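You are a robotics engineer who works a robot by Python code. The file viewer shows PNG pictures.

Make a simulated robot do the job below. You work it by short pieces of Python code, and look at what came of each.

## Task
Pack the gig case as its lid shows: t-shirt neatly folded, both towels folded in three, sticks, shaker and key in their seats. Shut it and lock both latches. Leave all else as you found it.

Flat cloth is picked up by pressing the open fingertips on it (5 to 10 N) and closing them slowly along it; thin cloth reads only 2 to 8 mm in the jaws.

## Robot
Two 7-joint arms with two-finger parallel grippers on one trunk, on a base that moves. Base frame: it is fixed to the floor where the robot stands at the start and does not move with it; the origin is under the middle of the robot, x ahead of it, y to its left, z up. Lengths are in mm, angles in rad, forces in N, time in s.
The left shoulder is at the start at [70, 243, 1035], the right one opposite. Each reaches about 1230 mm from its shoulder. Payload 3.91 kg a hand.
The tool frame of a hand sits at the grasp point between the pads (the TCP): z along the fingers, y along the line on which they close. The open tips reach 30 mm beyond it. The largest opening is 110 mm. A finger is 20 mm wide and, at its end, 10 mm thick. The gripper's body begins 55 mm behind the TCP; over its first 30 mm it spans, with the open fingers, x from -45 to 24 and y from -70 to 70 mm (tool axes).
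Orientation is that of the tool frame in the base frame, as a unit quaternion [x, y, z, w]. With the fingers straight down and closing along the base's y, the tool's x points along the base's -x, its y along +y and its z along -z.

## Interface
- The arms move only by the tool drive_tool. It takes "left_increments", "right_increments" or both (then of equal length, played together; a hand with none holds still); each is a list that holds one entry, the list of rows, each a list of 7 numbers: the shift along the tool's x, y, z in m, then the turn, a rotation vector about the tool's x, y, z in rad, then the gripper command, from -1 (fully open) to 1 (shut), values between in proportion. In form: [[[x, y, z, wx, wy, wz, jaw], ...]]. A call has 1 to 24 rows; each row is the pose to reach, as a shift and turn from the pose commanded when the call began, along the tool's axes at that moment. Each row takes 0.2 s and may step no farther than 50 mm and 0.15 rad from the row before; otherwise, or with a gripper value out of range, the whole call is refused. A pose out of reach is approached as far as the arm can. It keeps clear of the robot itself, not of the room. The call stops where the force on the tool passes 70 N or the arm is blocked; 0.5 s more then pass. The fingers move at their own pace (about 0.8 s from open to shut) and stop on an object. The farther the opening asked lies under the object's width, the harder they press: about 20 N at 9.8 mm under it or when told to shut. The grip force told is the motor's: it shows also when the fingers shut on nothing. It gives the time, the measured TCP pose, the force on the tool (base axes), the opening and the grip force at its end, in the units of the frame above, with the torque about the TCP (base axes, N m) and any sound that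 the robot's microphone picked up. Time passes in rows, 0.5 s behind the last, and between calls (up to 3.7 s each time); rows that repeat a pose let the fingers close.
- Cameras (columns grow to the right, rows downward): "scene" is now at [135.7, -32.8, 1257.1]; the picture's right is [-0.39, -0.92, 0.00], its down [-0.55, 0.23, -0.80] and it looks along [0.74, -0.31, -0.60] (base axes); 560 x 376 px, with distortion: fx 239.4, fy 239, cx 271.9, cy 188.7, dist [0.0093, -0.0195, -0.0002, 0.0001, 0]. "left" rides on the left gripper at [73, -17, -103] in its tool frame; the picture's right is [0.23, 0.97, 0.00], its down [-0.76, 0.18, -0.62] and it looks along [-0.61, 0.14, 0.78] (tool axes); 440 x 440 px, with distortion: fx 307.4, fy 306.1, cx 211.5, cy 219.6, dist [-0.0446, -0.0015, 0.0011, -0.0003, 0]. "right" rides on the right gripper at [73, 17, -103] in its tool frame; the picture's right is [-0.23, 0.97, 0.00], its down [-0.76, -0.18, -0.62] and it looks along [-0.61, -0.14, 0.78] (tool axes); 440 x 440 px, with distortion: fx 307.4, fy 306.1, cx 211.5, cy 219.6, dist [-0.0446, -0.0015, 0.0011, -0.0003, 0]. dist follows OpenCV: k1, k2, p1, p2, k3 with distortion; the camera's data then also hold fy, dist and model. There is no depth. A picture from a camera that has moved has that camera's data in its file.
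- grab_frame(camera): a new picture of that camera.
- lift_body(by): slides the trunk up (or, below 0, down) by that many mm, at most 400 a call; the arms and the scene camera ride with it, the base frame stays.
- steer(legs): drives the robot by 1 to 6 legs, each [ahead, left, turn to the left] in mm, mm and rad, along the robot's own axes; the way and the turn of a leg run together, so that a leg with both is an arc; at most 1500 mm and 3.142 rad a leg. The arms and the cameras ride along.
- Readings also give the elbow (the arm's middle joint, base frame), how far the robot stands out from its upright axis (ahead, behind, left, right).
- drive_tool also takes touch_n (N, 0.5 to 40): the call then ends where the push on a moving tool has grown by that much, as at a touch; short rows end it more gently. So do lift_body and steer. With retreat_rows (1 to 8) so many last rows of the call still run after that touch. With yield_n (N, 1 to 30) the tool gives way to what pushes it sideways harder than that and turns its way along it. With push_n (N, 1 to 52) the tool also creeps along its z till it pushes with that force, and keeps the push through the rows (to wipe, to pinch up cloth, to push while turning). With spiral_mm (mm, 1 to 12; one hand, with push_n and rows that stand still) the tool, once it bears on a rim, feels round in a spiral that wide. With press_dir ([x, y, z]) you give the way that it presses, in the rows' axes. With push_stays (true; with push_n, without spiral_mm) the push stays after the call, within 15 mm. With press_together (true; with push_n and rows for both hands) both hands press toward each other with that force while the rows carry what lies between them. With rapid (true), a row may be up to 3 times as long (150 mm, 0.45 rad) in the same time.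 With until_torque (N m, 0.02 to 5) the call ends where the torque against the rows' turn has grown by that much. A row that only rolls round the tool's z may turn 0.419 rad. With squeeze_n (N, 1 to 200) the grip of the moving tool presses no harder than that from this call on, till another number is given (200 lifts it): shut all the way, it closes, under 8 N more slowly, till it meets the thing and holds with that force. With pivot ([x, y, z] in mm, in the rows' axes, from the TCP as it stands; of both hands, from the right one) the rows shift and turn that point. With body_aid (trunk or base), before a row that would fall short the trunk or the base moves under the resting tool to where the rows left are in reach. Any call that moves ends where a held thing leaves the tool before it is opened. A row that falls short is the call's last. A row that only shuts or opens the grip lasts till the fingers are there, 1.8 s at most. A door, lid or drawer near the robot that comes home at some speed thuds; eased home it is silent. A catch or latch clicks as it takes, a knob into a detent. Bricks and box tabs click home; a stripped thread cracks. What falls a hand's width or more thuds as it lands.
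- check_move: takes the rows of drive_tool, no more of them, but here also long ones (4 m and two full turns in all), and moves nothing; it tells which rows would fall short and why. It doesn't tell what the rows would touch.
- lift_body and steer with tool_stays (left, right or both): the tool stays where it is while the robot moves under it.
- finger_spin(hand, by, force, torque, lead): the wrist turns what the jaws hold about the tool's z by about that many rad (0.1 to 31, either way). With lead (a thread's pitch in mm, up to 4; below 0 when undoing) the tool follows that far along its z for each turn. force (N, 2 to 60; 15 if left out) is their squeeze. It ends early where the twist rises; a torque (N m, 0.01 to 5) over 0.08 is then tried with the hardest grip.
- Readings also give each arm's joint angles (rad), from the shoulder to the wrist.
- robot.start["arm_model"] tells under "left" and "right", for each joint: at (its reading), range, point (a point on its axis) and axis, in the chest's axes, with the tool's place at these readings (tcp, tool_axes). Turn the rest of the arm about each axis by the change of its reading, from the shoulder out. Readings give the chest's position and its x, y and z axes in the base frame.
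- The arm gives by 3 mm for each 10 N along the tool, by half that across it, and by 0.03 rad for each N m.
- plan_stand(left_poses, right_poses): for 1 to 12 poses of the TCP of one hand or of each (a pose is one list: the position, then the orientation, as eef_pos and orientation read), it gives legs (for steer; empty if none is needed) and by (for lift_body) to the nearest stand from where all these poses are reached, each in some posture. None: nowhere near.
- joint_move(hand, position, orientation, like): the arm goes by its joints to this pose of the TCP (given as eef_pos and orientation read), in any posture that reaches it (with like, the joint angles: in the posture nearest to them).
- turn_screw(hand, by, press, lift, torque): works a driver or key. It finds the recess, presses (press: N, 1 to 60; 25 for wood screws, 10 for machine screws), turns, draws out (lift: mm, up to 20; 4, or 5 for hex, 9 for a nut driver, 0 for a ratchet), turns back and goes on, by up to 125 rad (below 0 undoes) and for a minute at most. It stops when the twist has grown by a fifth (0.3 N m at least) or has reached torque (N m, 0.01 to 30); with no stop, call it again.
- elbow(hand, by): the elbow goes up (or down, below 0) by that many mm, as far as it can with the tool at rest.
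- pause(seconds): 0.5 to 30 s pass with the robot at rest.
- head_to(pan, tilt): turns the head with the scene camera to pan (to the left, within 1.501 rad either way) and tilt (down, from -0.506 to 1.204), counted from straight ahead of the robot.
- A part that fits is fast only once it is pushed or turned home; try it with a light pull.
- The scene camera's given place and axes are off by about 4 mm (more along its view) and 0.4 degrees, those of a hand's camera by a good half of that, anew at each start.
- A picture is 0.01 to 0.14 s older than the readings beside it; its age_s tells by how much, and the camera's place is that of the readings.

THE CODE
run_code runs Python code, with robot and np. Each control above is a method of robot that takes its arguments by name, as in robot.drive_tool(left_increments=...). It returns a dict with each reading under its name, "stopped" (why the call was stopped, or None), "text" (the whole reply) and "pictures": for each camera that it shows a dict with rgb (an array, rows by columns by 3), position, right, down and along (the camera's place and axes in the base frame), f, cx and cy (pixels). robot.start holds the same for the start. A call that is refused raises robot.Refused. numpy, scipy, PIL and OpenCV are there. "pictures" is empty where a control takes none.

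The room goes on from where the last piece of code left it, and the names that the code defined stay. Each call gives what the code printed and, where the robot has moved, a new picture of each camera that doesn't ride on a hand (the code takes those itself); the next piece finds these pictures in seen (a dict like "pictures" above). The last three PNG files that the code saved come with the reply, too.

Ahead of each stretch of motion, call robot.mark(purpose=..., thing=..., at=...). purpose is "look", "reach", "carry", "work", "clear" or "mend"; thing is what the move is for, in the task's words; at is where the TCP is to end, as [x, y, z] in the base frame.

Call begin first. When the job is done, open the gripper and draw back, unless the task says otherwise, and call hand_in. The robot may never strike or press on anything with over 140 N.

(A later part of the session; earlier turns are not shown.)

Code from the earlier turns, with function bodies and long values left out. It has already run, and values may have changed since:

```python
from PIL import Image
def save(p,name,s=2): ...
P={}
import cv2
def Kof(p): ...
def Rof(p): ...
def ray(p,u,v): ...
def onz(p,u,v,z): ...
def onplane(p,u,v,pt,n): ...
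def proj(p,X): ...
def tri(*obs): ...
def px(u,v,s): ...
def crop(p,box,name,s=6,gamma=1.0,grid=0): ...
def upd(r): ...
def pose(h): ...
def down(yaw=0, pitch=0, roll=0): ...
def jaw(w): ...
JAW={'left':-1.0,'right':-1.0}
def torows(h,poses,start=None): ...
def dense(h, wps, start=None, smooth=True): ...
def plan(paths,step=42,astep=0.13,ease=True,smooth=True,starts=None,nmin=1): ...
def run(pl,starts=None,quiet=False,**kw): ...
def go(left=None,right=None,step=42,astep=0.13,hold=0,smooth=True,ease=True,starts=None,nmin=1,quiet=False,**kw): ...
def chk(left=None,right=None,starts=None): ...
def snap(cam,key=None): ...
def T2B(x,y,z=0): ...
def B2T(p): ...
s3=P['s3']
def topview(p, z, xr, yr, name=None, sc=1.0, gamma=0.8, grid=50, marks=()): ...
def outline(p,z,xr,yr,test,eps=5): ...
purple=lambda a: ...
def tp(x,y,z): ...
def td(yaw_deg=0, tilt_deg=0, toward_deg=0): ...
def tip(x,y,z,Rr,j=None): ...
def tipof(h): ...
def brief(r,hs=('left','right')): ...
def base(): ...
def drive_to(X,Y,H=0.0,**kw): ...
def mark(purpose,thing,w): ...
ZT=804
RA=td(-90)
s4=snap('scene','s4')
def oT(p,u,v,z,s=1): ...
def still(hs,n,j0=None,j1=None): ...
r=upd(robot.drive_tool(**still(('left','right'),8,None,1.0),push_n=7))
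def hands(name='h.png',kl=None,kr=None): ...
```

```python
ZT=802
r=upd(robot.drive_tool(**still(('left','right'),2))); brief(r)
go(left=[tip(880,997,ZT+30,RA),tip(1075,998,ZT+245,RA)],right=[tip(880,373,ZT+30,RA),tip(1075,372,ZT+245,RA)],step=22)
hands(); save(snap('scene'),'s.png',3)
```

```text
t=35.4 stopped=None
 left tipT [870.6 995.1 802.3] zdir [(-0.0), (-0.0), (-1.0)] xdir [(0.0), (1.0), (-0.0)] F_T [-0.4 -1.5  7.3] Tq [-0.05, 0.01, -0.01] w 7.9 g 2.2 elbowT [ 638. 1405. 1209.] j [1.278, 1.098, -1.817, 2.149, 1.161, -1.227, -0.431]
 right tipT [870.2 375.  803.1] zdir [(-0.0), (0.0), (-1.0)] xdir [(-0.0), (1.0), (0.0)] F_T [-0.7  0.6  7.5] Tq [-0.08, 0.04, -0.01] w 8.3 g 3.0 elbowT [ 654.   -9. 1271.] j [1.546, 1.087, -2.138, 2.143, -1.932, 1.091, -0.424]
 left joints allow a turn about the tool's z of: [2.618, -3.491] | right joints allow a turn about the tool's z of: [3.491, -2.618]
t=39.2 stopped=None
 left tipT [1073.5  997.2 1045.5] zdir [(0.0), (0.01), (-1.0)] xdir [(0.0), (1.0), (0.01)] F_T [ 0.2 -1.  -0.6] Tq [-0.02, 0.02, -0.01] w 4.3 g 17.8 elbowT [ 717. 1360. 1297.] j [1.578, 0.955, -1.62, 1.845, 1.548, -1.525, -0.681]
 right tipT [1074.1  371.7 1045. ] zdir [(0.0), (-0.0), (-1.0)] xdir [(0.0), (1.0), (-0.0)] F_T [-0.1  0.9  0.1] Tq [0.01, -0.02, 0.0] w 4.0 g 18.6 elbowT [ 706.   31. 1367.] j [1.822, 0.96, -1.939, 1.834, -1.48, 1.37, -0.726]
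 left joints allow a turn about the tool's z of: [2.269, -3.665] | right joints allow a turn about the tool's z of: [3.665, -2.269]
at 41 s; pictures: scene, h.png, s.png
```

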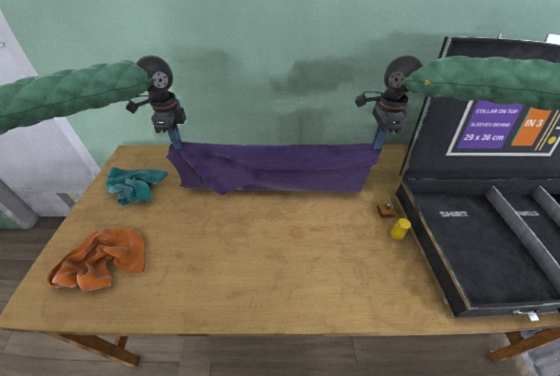

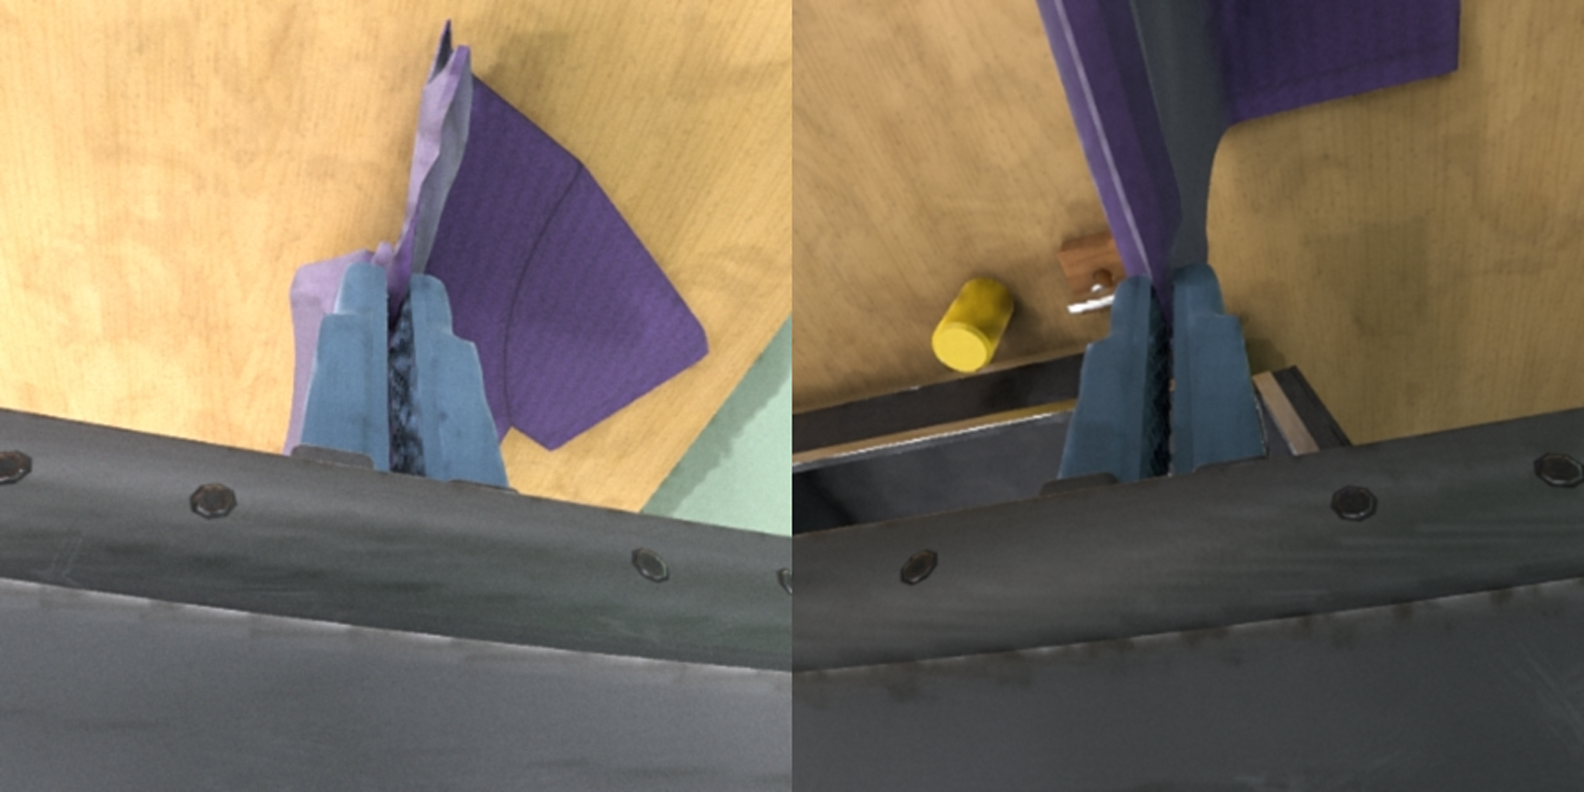

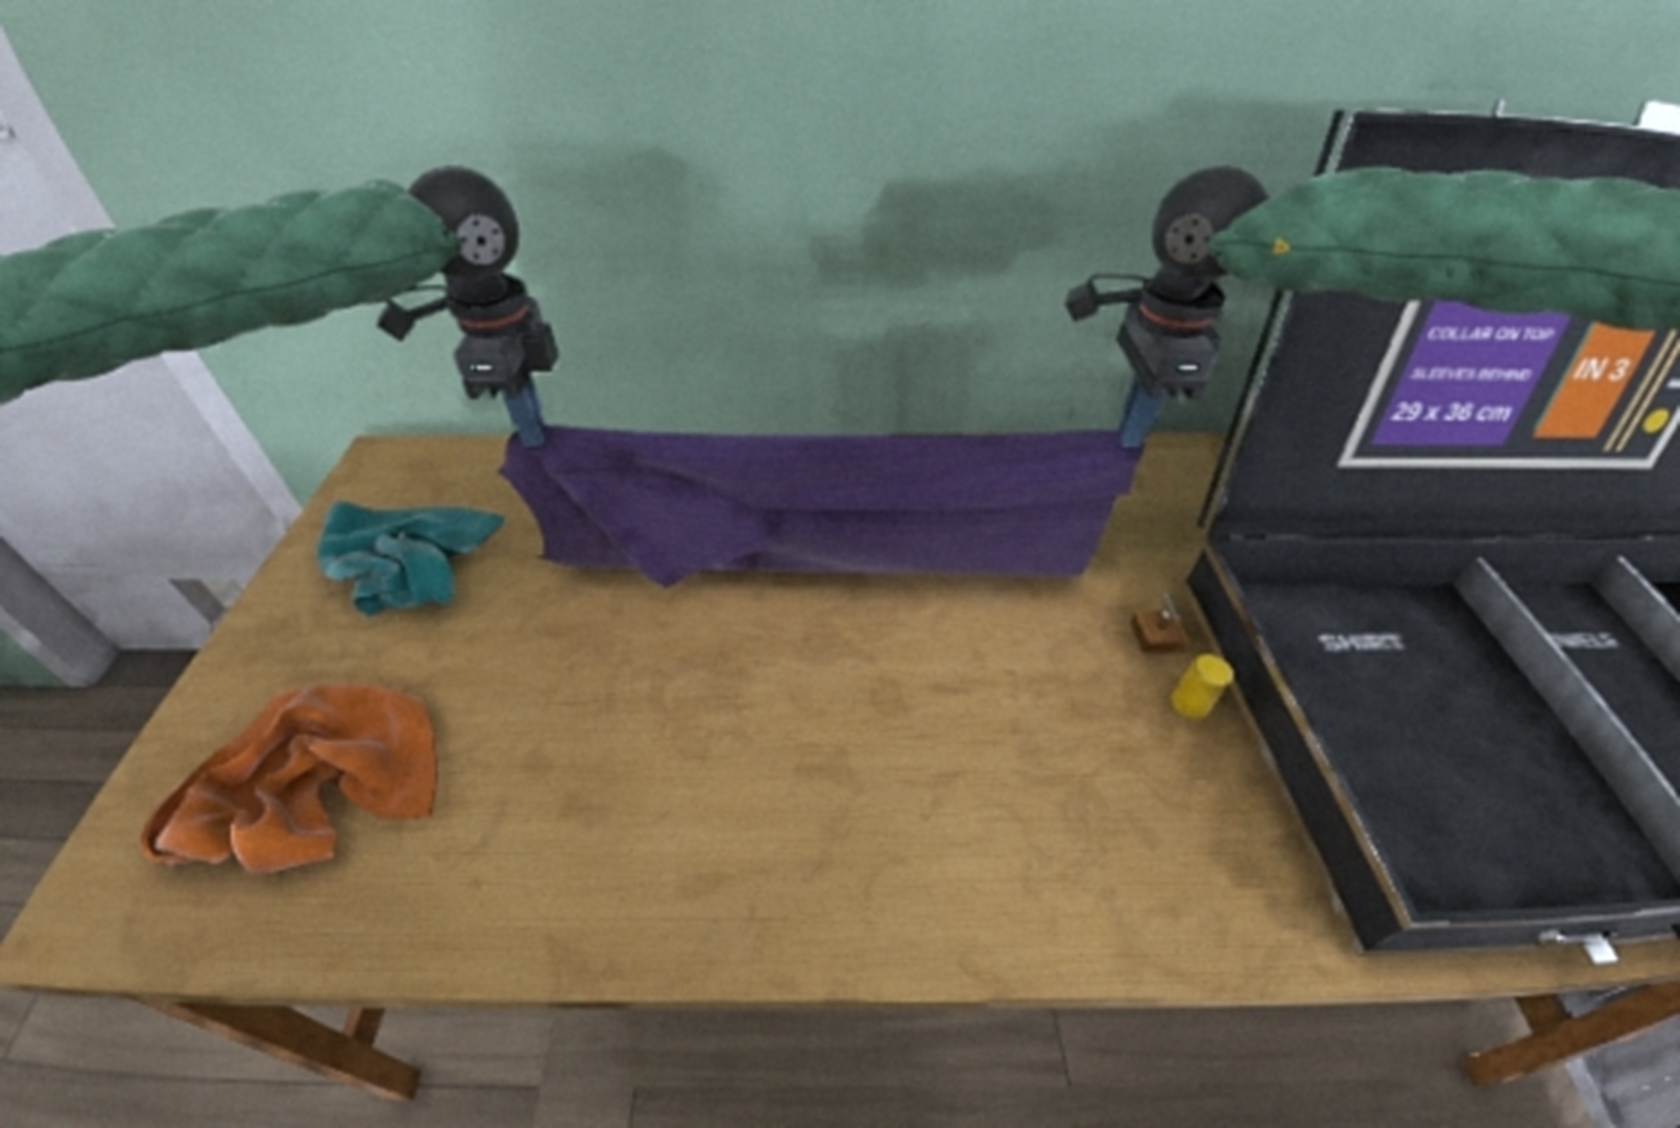

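```python
def both(f,yl,yr): return dict(left=[f_(yl) for f_ in f],right=[f_(yr) for f_ in f])
def pathY(pts,y): return [tip(x,y,ZT+h,Rr,j) for x,h,Rr,j in pts]
pts=[(1015,212,td(-90,8,0),None),(905,95,td(-90,25,0),None),(855,32,td(-90,35,0),None),(835,16,td(-90,35,0),None)]
chk(left=pathY(pts,998),right=pathY(pts,372))
mark('work','t-shirt',pathY(pts,998)[-1])
go(left=pathY(pts,998),right=pathY(pts,372),step=20)
hands(); save(snap('scene'),'s.png',3)
```

```text
every row is in reach
t=47.2 stopped=None
 left tipT [834.7 997.6 818.6] zdir [(0.57), (-0.0), (-0.82)] xdir [(-0.0), (1.0), (-0.0)] F_T [ 0.3 -0.6 -0.3] Tq [-0.03, 0.03, -0.01] w 4.3 g 18.2 elbowT [ 557. 1439. 1191.] j [1.098, 1.236, -1.852, 2.407, 0.236, -1.147, -0.002]
 right tipT [833.  371.4 819. ] zdir [(0.57), (0.01), (-0.82)] xdir [(-0.0), (1.0), (0.0)] F_T [0.3 1.  1.2] Tq [-0.03, 0.1, -0.03] w 4.0 g 18.4 elbowT [ 472.  -53. 1136.] j [0.461, 1.281, -1.152, 2.402, -2.864, 1.136, -0.239]
 left joints allow a turn about the tool's z of: [3.316, -4.712] | right joints allow a turn about the tool's z of: [4.189, -2.793]
at 47 s; pictures: scene, h.png, s.png
```

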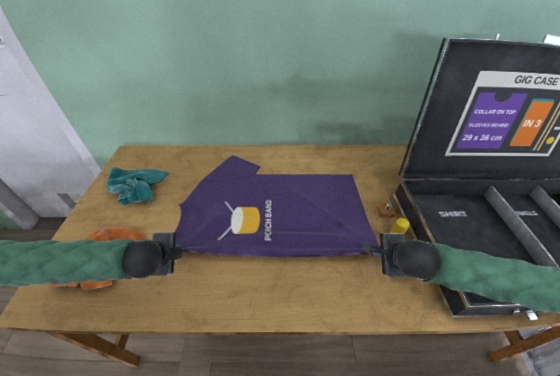

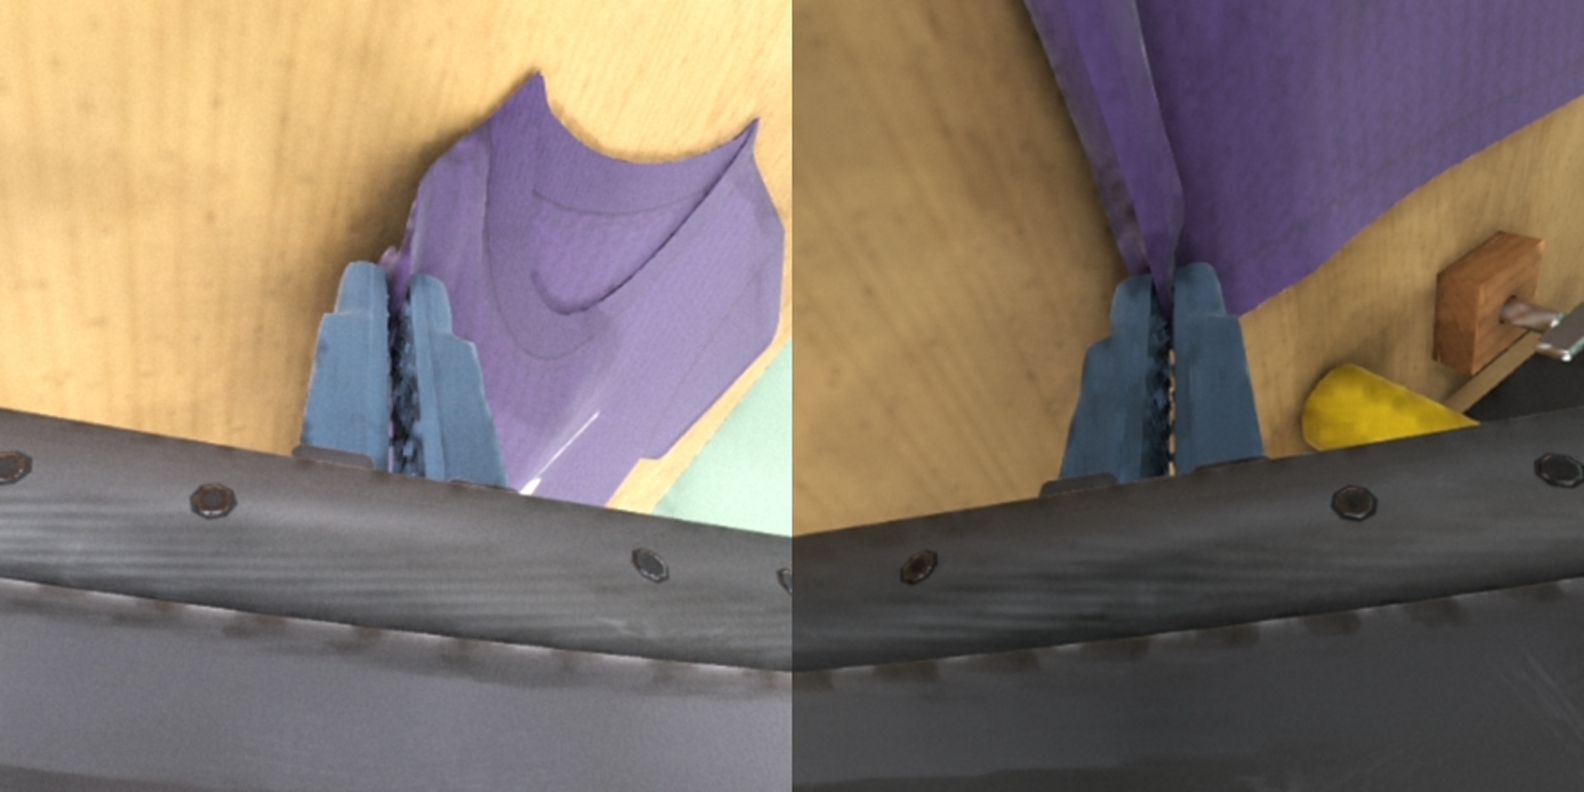

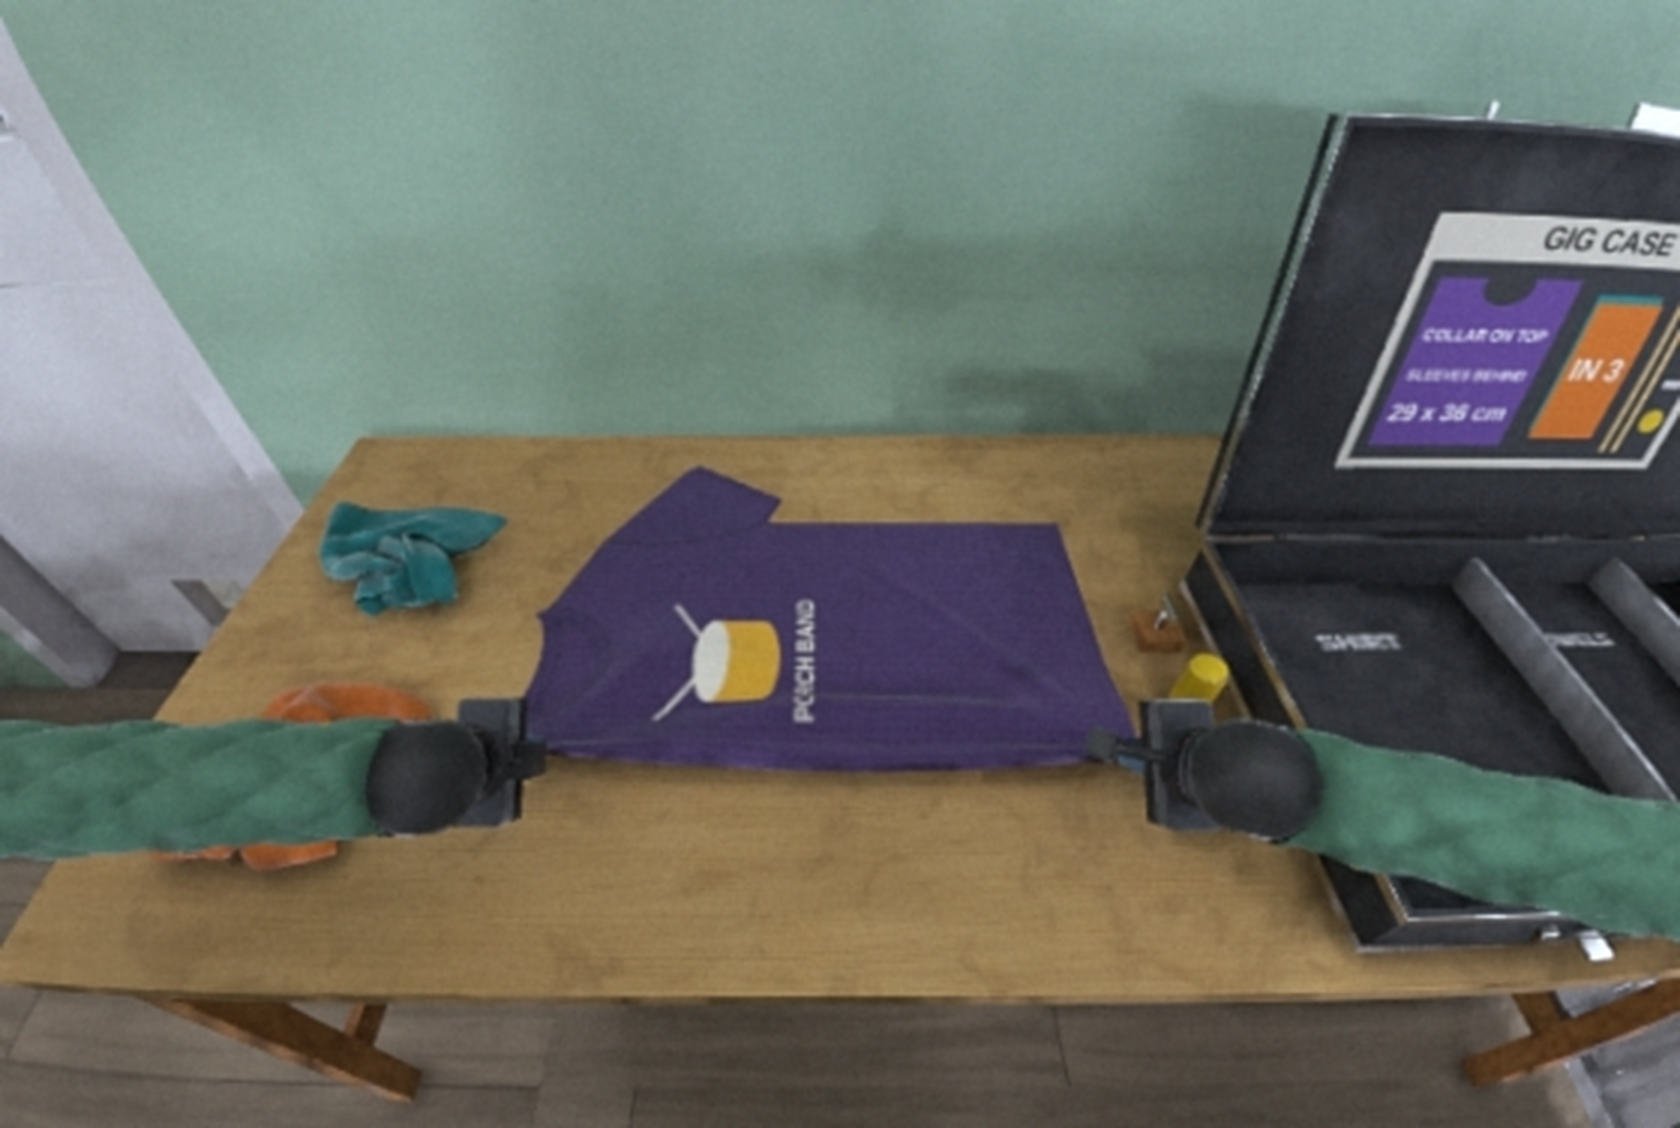

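```python
R35=td(-90,35,0)
pts=[(833,17,R35,jaw(22))]
mark('clear','t-shirt',tip(900,995,ZT+150,RA))
r=upd(robot.drive_tool(**still(('left','right'),1,None,jaw(24))))
pts=[(800,48,td(-90,30,0),jaw(30)),(830,120,td(-90,10,0),jaw(46)),(900,150,RA,jaw(50))]
go(left=pathY(pts,998),right=pathY(pts,372),step=30)
s5=snap('scene','s5'); topview(s5,805,(560,1420),(200,1120),'a.png',1.4); print(outline(s5,805,(560,1420),(300,1100),purple,3)[0].tolist()); hands();
```

```text
t=51.3 stopped=None
 left tipT [900.  998.  952.5] zdir [(-0.0), (-0.0), (-1.0)] xdir [(0.0), (1.0), (-0.0)] F_T [ 0.2 -0.1 -0.2] Tq [0.03, 0.03, 0.0] w 50.4 g 0.1 elbowT [ 630. 1417. 1262.] j [1.454, 1.145, -1.693, 2.213, 1.391, -1.412, -0.485]
 right tipT [899.8 371.9 952.3] zdir [(0.0), (-0.0), (-1.0)] xdir [(0.0), (1.0), (-0.0)] F_T [ 0.2 -0.   0.5] Tq [-0.02, 0.02, 0.0] w 49.7 g 0.0 elbowT [ 584.  -21. 1142.] j [0.859, 1.131, -1.002, 2.208, -1.862, 1.663, -0.592]
 left joints allow a turn about the tool's z of: [2.443, -3.491] | right joints allow a turn about the tool's z of: [3.665, -2.443]
[[1322, 900], [1171, 994], [1051, 1037], [1036, 1051], [1001, 1036], [966, 1030], [914, 1033], [879, 1047], [861, 1032], [832, 1020], [819, 1009], [813, 991], [818, 809], [813, 598], [816, 372], [822, 349], [838, 346], [861, 351], [897, 346], [918, 354], [1202, 355], [1206, 384], [1205, 753], [1213, 764], [1246, 754], [1259, 756], [1334, 873], [1334, 887]]
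at 51 s; pictures: scene, a.png, h.png
```

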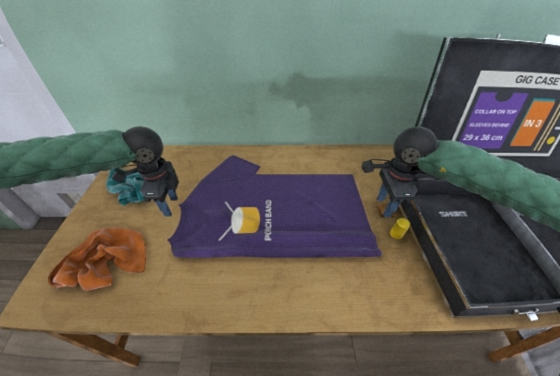

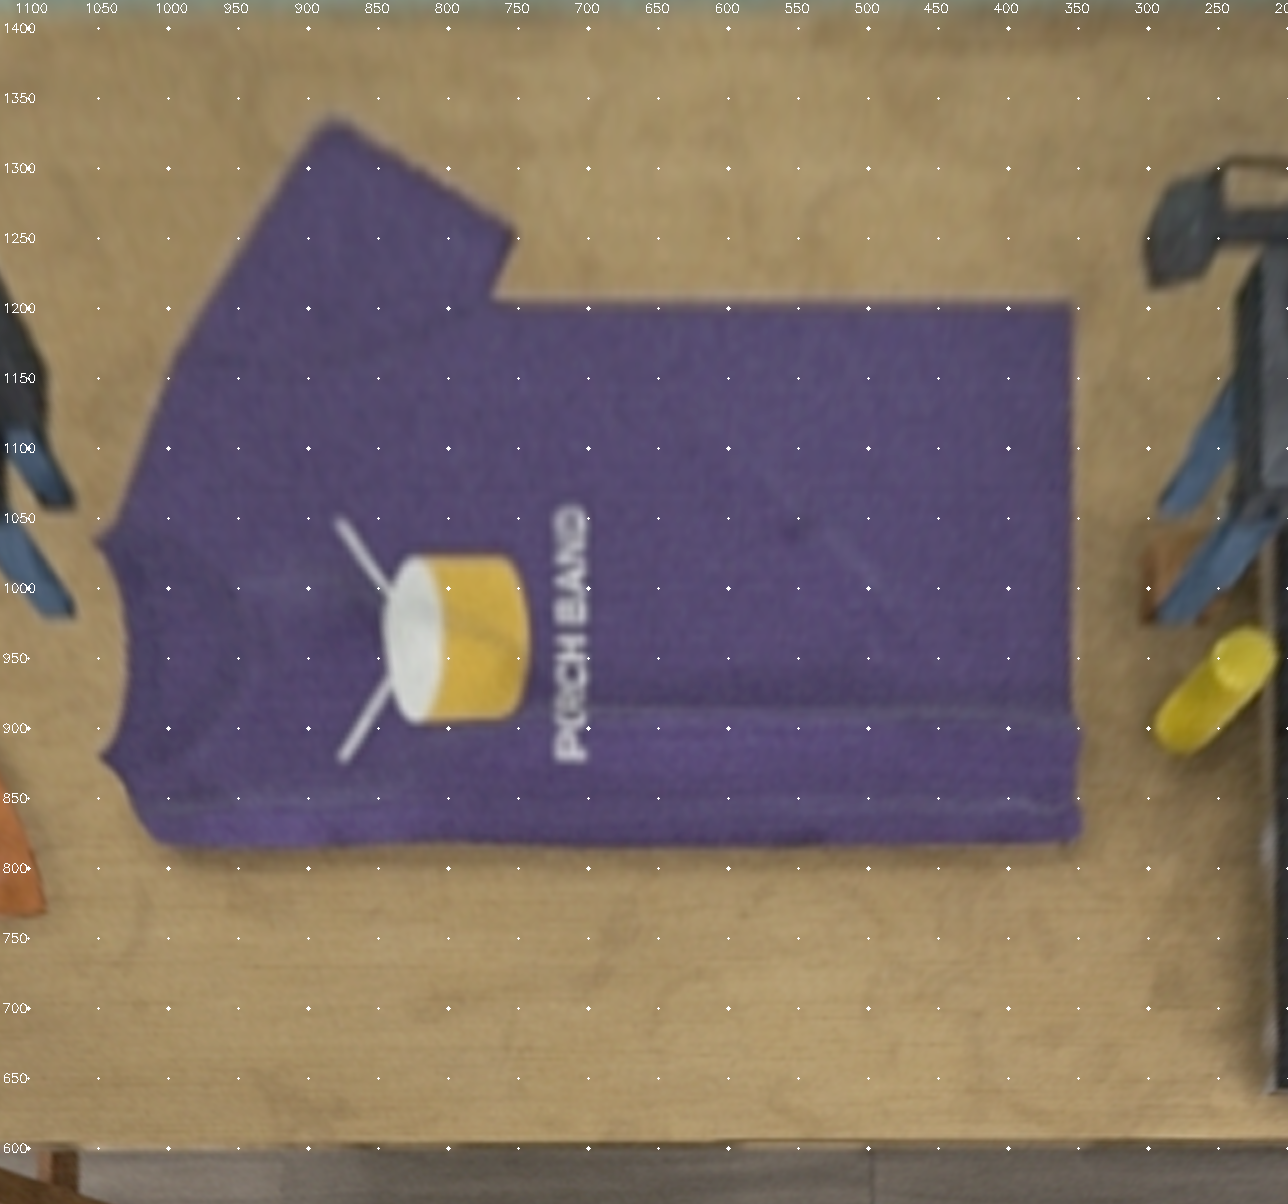

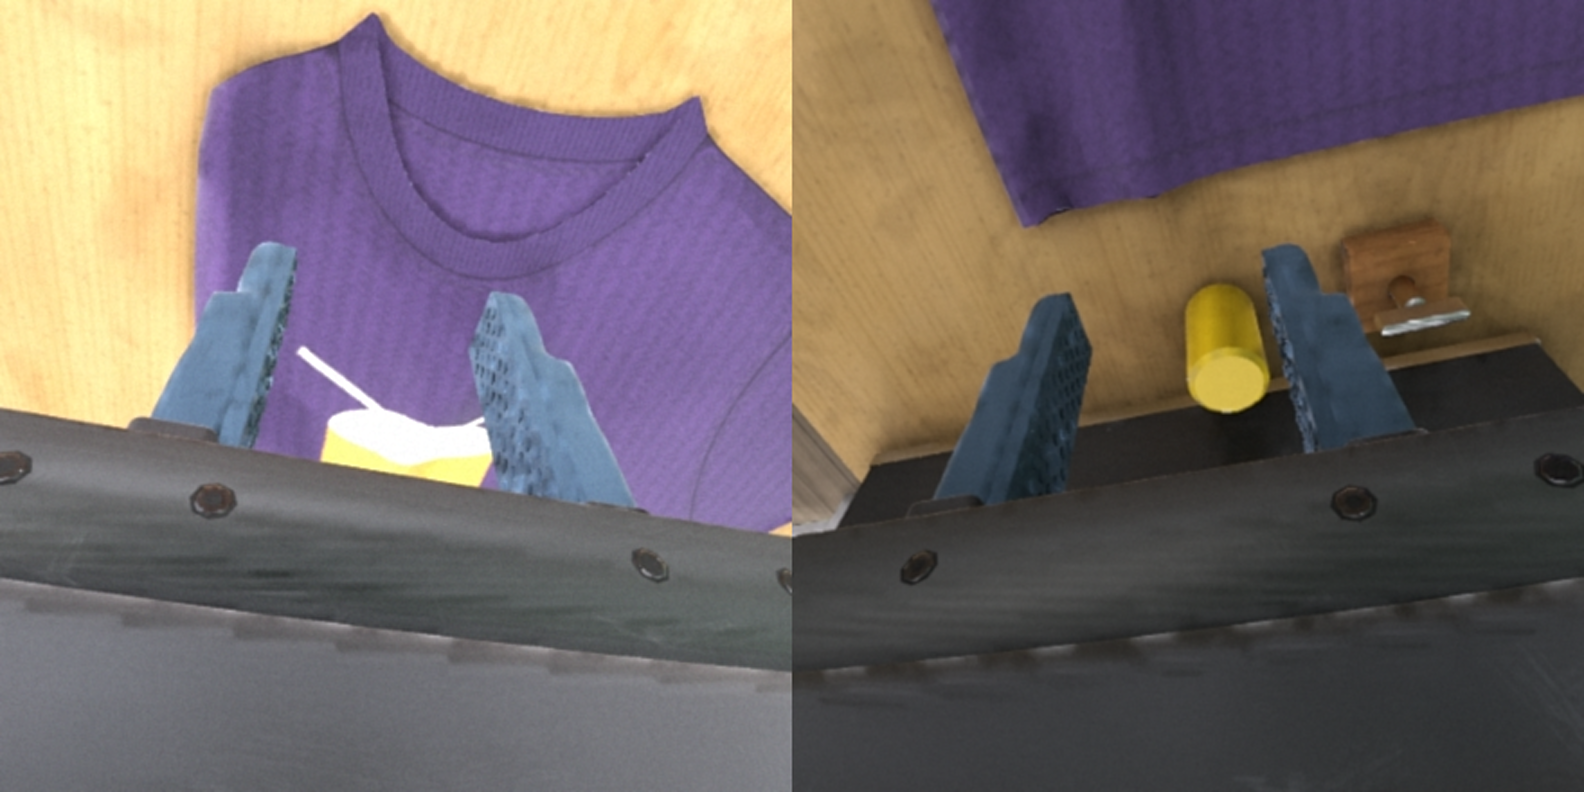

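```python
def pinch(hs,push=7,n=6):
    r=upd(robot.drive_tool(**still(hs,3),push_n=push)); brief(r,hs)
    r=upd(robot.drive_tool(**still(hs,n,None,1.0),push_n=push)); brief(r,hs); return r
mark('reach','t-shirt',tip(1101,995,ZT,RA))
go(left=[tip(1060,996,ZT+90,RA),tip(1101,995,ZT+25,RA),tip(1101,995,ZT+4,RA)],right=[tip(1060,374,ZT+90,RA),tip(1101,375,ZT+25,RA),tip(1101,375,ZT+4,RA)],step=30)
mark('work','t-shirt',tip(886,998,ZT+245,RA))
pinch(('left','right'))
hands();
```

```text
t=53.8 stopped=None
 left tipT [1101.4  995.6  806.2] zdir [(0.0), (0.0), (-1.0)] xdir [(-0.0), (1.0), (0.0)] F_T [0.2 0.3 0. ] Tq [-0.04, 0.01, 0.01] w 50.4 g 0.1 elbowT [ 748. 1321. 1199.] j [1.333, 0.846, -1.726, 1.642, 1.37, -1.25, -0.728]
 right tipT [1101.   375.7  806. ] zdir [(0.0), (-0.0), (-1.0)] xdir [(0.0), (1.0), (-0.0)] F_T [-0.1  0.1  0.4] Tq [0.0, -0.01, 0.02] w 49.7 g 0.0 elbowT [ 689.   79. 1064.] j [0.892, 0.827, -1.091, 1.637, -2.023, 1.541, -0.866]
 left joints allow a turn about the tool's z of: [2.269, -3.84] | right joints allow a turn about the tool's z of: [4.363, -2.094]
t=54.7 stopped=None
 left tipT [1101.5  995.6  802.2] zdir [(0.0), (0.0), (-1.0)] xdir [(0.0), (1.0), (0.0)] F_T [-0.2  1.7  8.3] Tq [-0.03, 0.15, -0.01] w 50.4 g 0.1 elbowT [ 749. 1319. 1197.] j [1.326, 0.843, -1.724, 1.634, 1.368, -1.244, -0.731]
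 right tipT [1101.   375.5  803.2] zdir [(0.0), (-0.0), (-1.0)] xdir [(0.0), (1.0), (-0.0)] F_T [-0.3 -0.3  6.2] Tq [-0.05, 0.01, 0.01] w 49.7 g 0.0 elbowT [ 689.   80. 1063.] j [0.888, 0.826, -1.093, 1.632, -2.026, 1.536, -0.867]
 left joints allow a turn about the tool's z of: [2.269, -3.84] | right joints allow a turn about the tool's z of: [4.363, -2.094]
t=57.9 stopped=None
 left tipT [1101.6  995.2  802.4] zdir [(0.0), (0.0), (-1.0)] xdir [(0.0), (1.0), (0.0)] F_T [ 1.1 -1.2  6.4] Tq [-0.03, 0.03, -0.01] w 3.6 g 20.0 elbowT [ 749. 1320. 1196.] j [1.325, 0.843, -1.721, 1.634, 1.37, -1.244, -0.738]
 right tipT [1101.5  375.6  803.2] zdir [(0.0), (-0.0), (-1.0)] xdir [(0.0), (1.0), (-0.0)] F_T [-1.8  1.3  7.4] Tq [0.03, 0.07, -0.02] w 4.3 g 19.9 elbowT [ 689.   80. 1062.] j [0.888, 0.826, -1.091, 1.628, -2.023, 1.534, -0.869]
 left joints allow a turn about the tool's z of: [2.269, -3.84] | right joints allow a turn about the tool's z of: [4.363, -2.094]
at 58 s; pictures: scene, h.png
```

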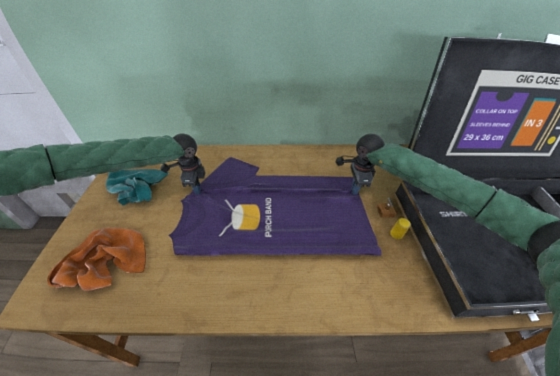

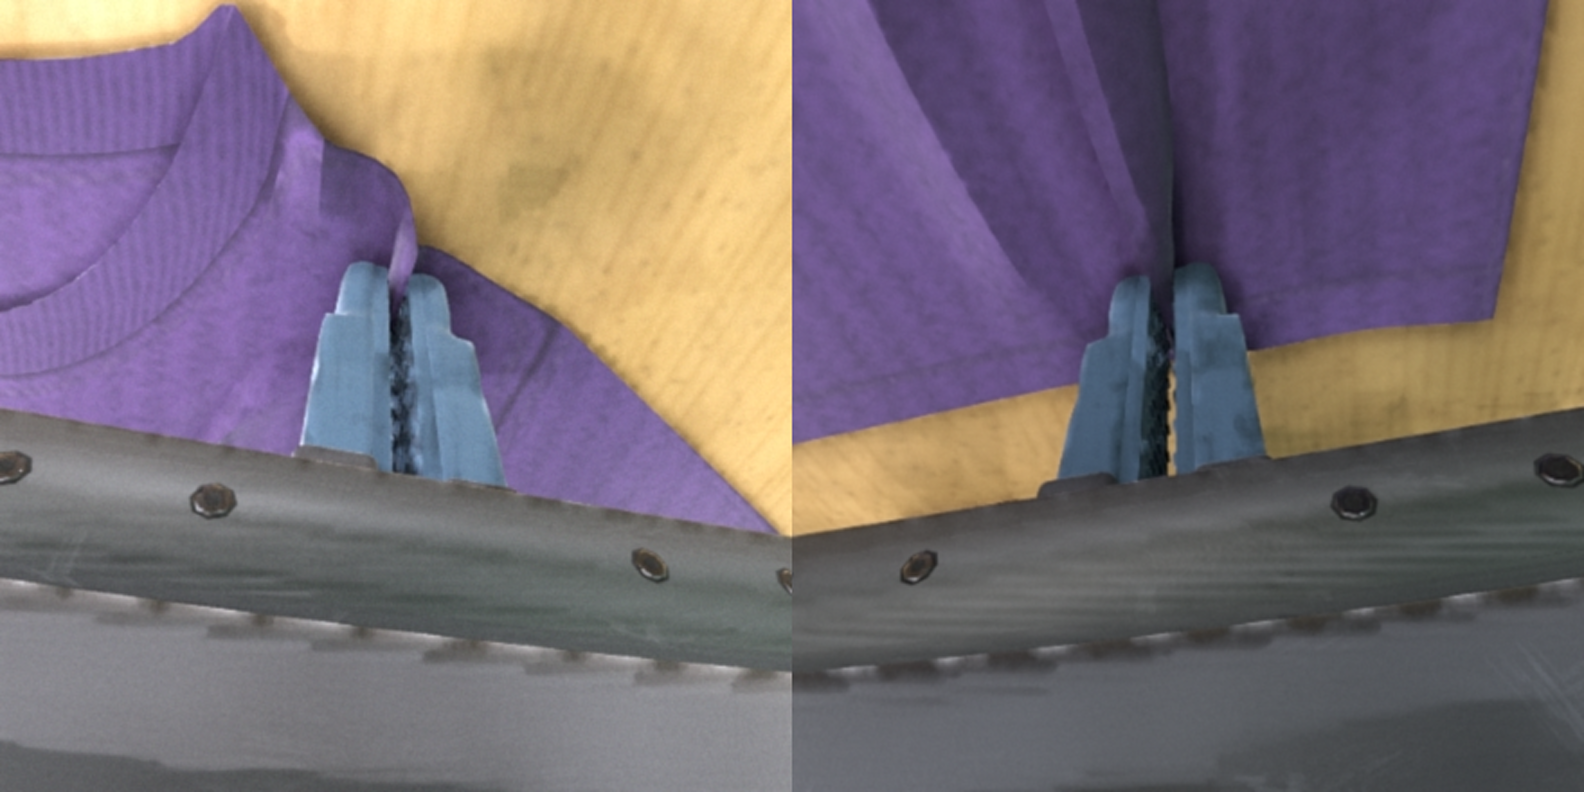

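```python
go(left=[tip(1090,997,ZT+28,RA),tip(885,998,ZT+243,RA)],right=[tip(1090,373,ZT+28,RA),tip(885,372,ZT+243,RA)],step=22)
hands(kl='l2',kr='r2'); save(snap('scene'),'s.png',3)
```

```text
t=62.4 stopped=None
 left tipT [ 883.5  996.5 1042. ] zdir [(-0.0), (0.0), (-1.0)] xdir [(0.0), (1.0), (0.0)] F_T [ 0.2 -0.6 -0.6] Tq [-0.04, 0.03, -0.01] w 3.6 g 19.4 elbowT [ 617. 1425. 1291.] j [1.55, 1.176, -1.611, 2.279, 1.52, -1.529, -0.469]
 right tipT [ 884.7  371.7 1042.8] zdir [(-0.0), (0.0), (-1.0)] xdir [(0.0), (1.0), (0.0)] F_T [-0.   1.4 -0.1] Tq [-0.06, 0.0, -0.01] w 4.3 g 20.5 elbowT [ 589.  -27. 1173.] j [0.956, 1.152, -0.927, 2.267, -1.712, 1.773, -0.548]
 left joints allow a turn about the tool's z of: [2.443, -3.491] | right joints allow a turn about the tool's z of: [3.491, -2.443]
at 63 s; pictures: scene, h.png, s.png
```

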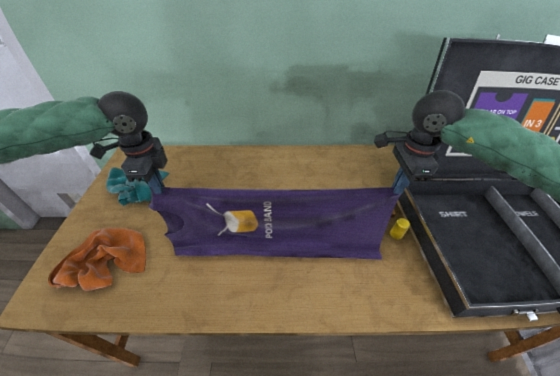

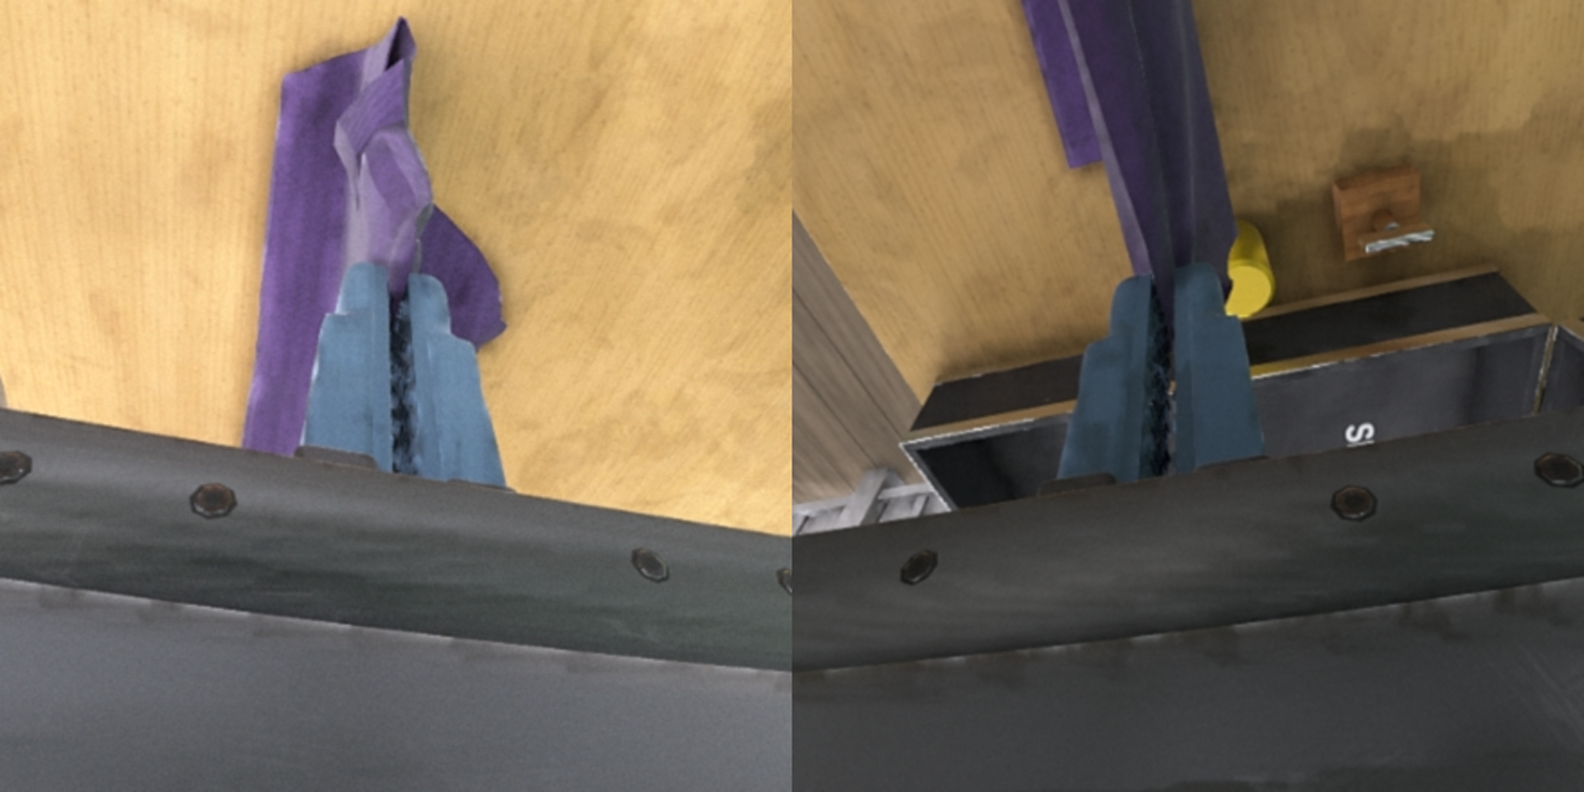

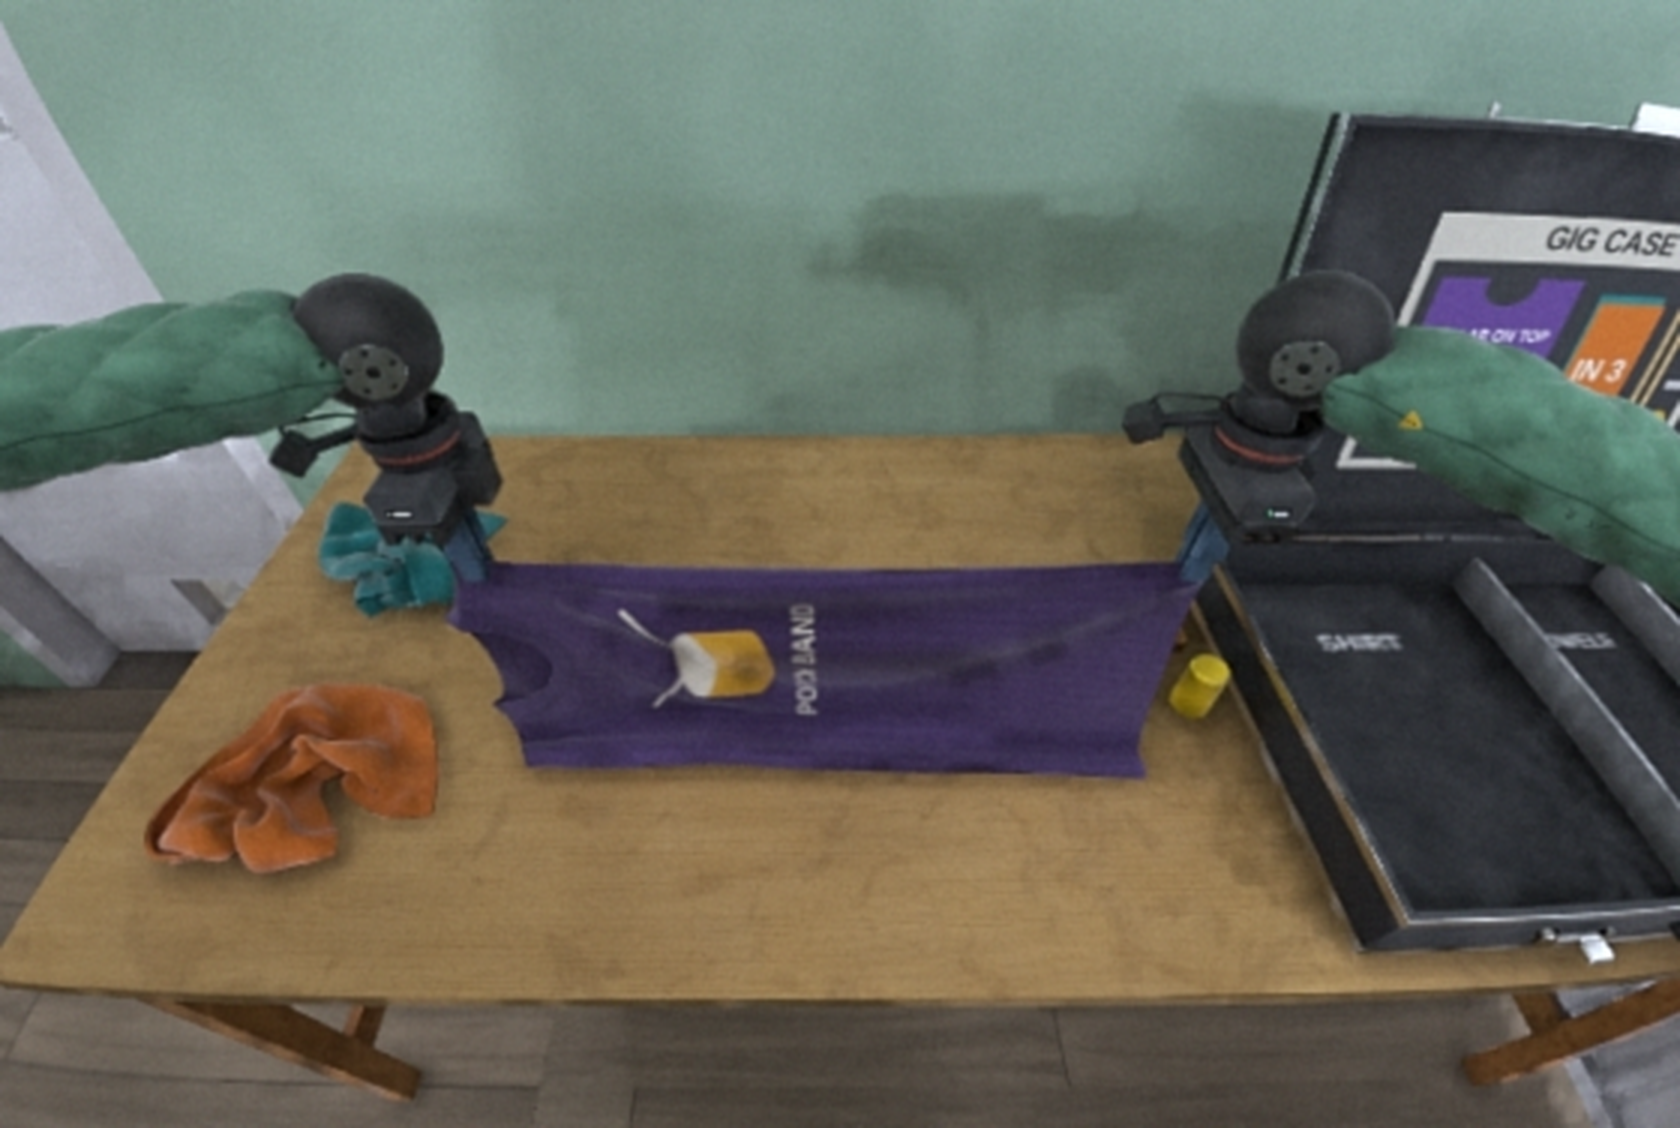

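```python
l2=P['l2']; crop(l2,(120,0,340,260),'a.png',5,0.9,20)
for uv in [(281,181),(277,160),(262,135),(240,113),(157,42),(140,240)]: print(uv,oT(l2,*uv,806),oT(l2,*uv,850))
topview(snap('scene'),805,(560,1420),(200,1120),'b.png',1.0);
```

```text
(281, 181) [1010.9  872.8  806. ] [993.6 896.3 850. ]
(277, 160) [993.9 902.5 806. ] [978.7 922.4 850. ]
(262, 135) [963.1 931.5 806. ] [951.6 947.9 850. ]
(240, 113) [928.2 952.2 806. ] [920.8 966.2 850. ]
(157, 42) [ 820.9 1006.7  806. ] [ 826.3 1014.2  850. ]
(140, 240) [828.  715.8 806. ] [832.5 758.  850. ]
at 63 s; pictures: a.png, b.png
```

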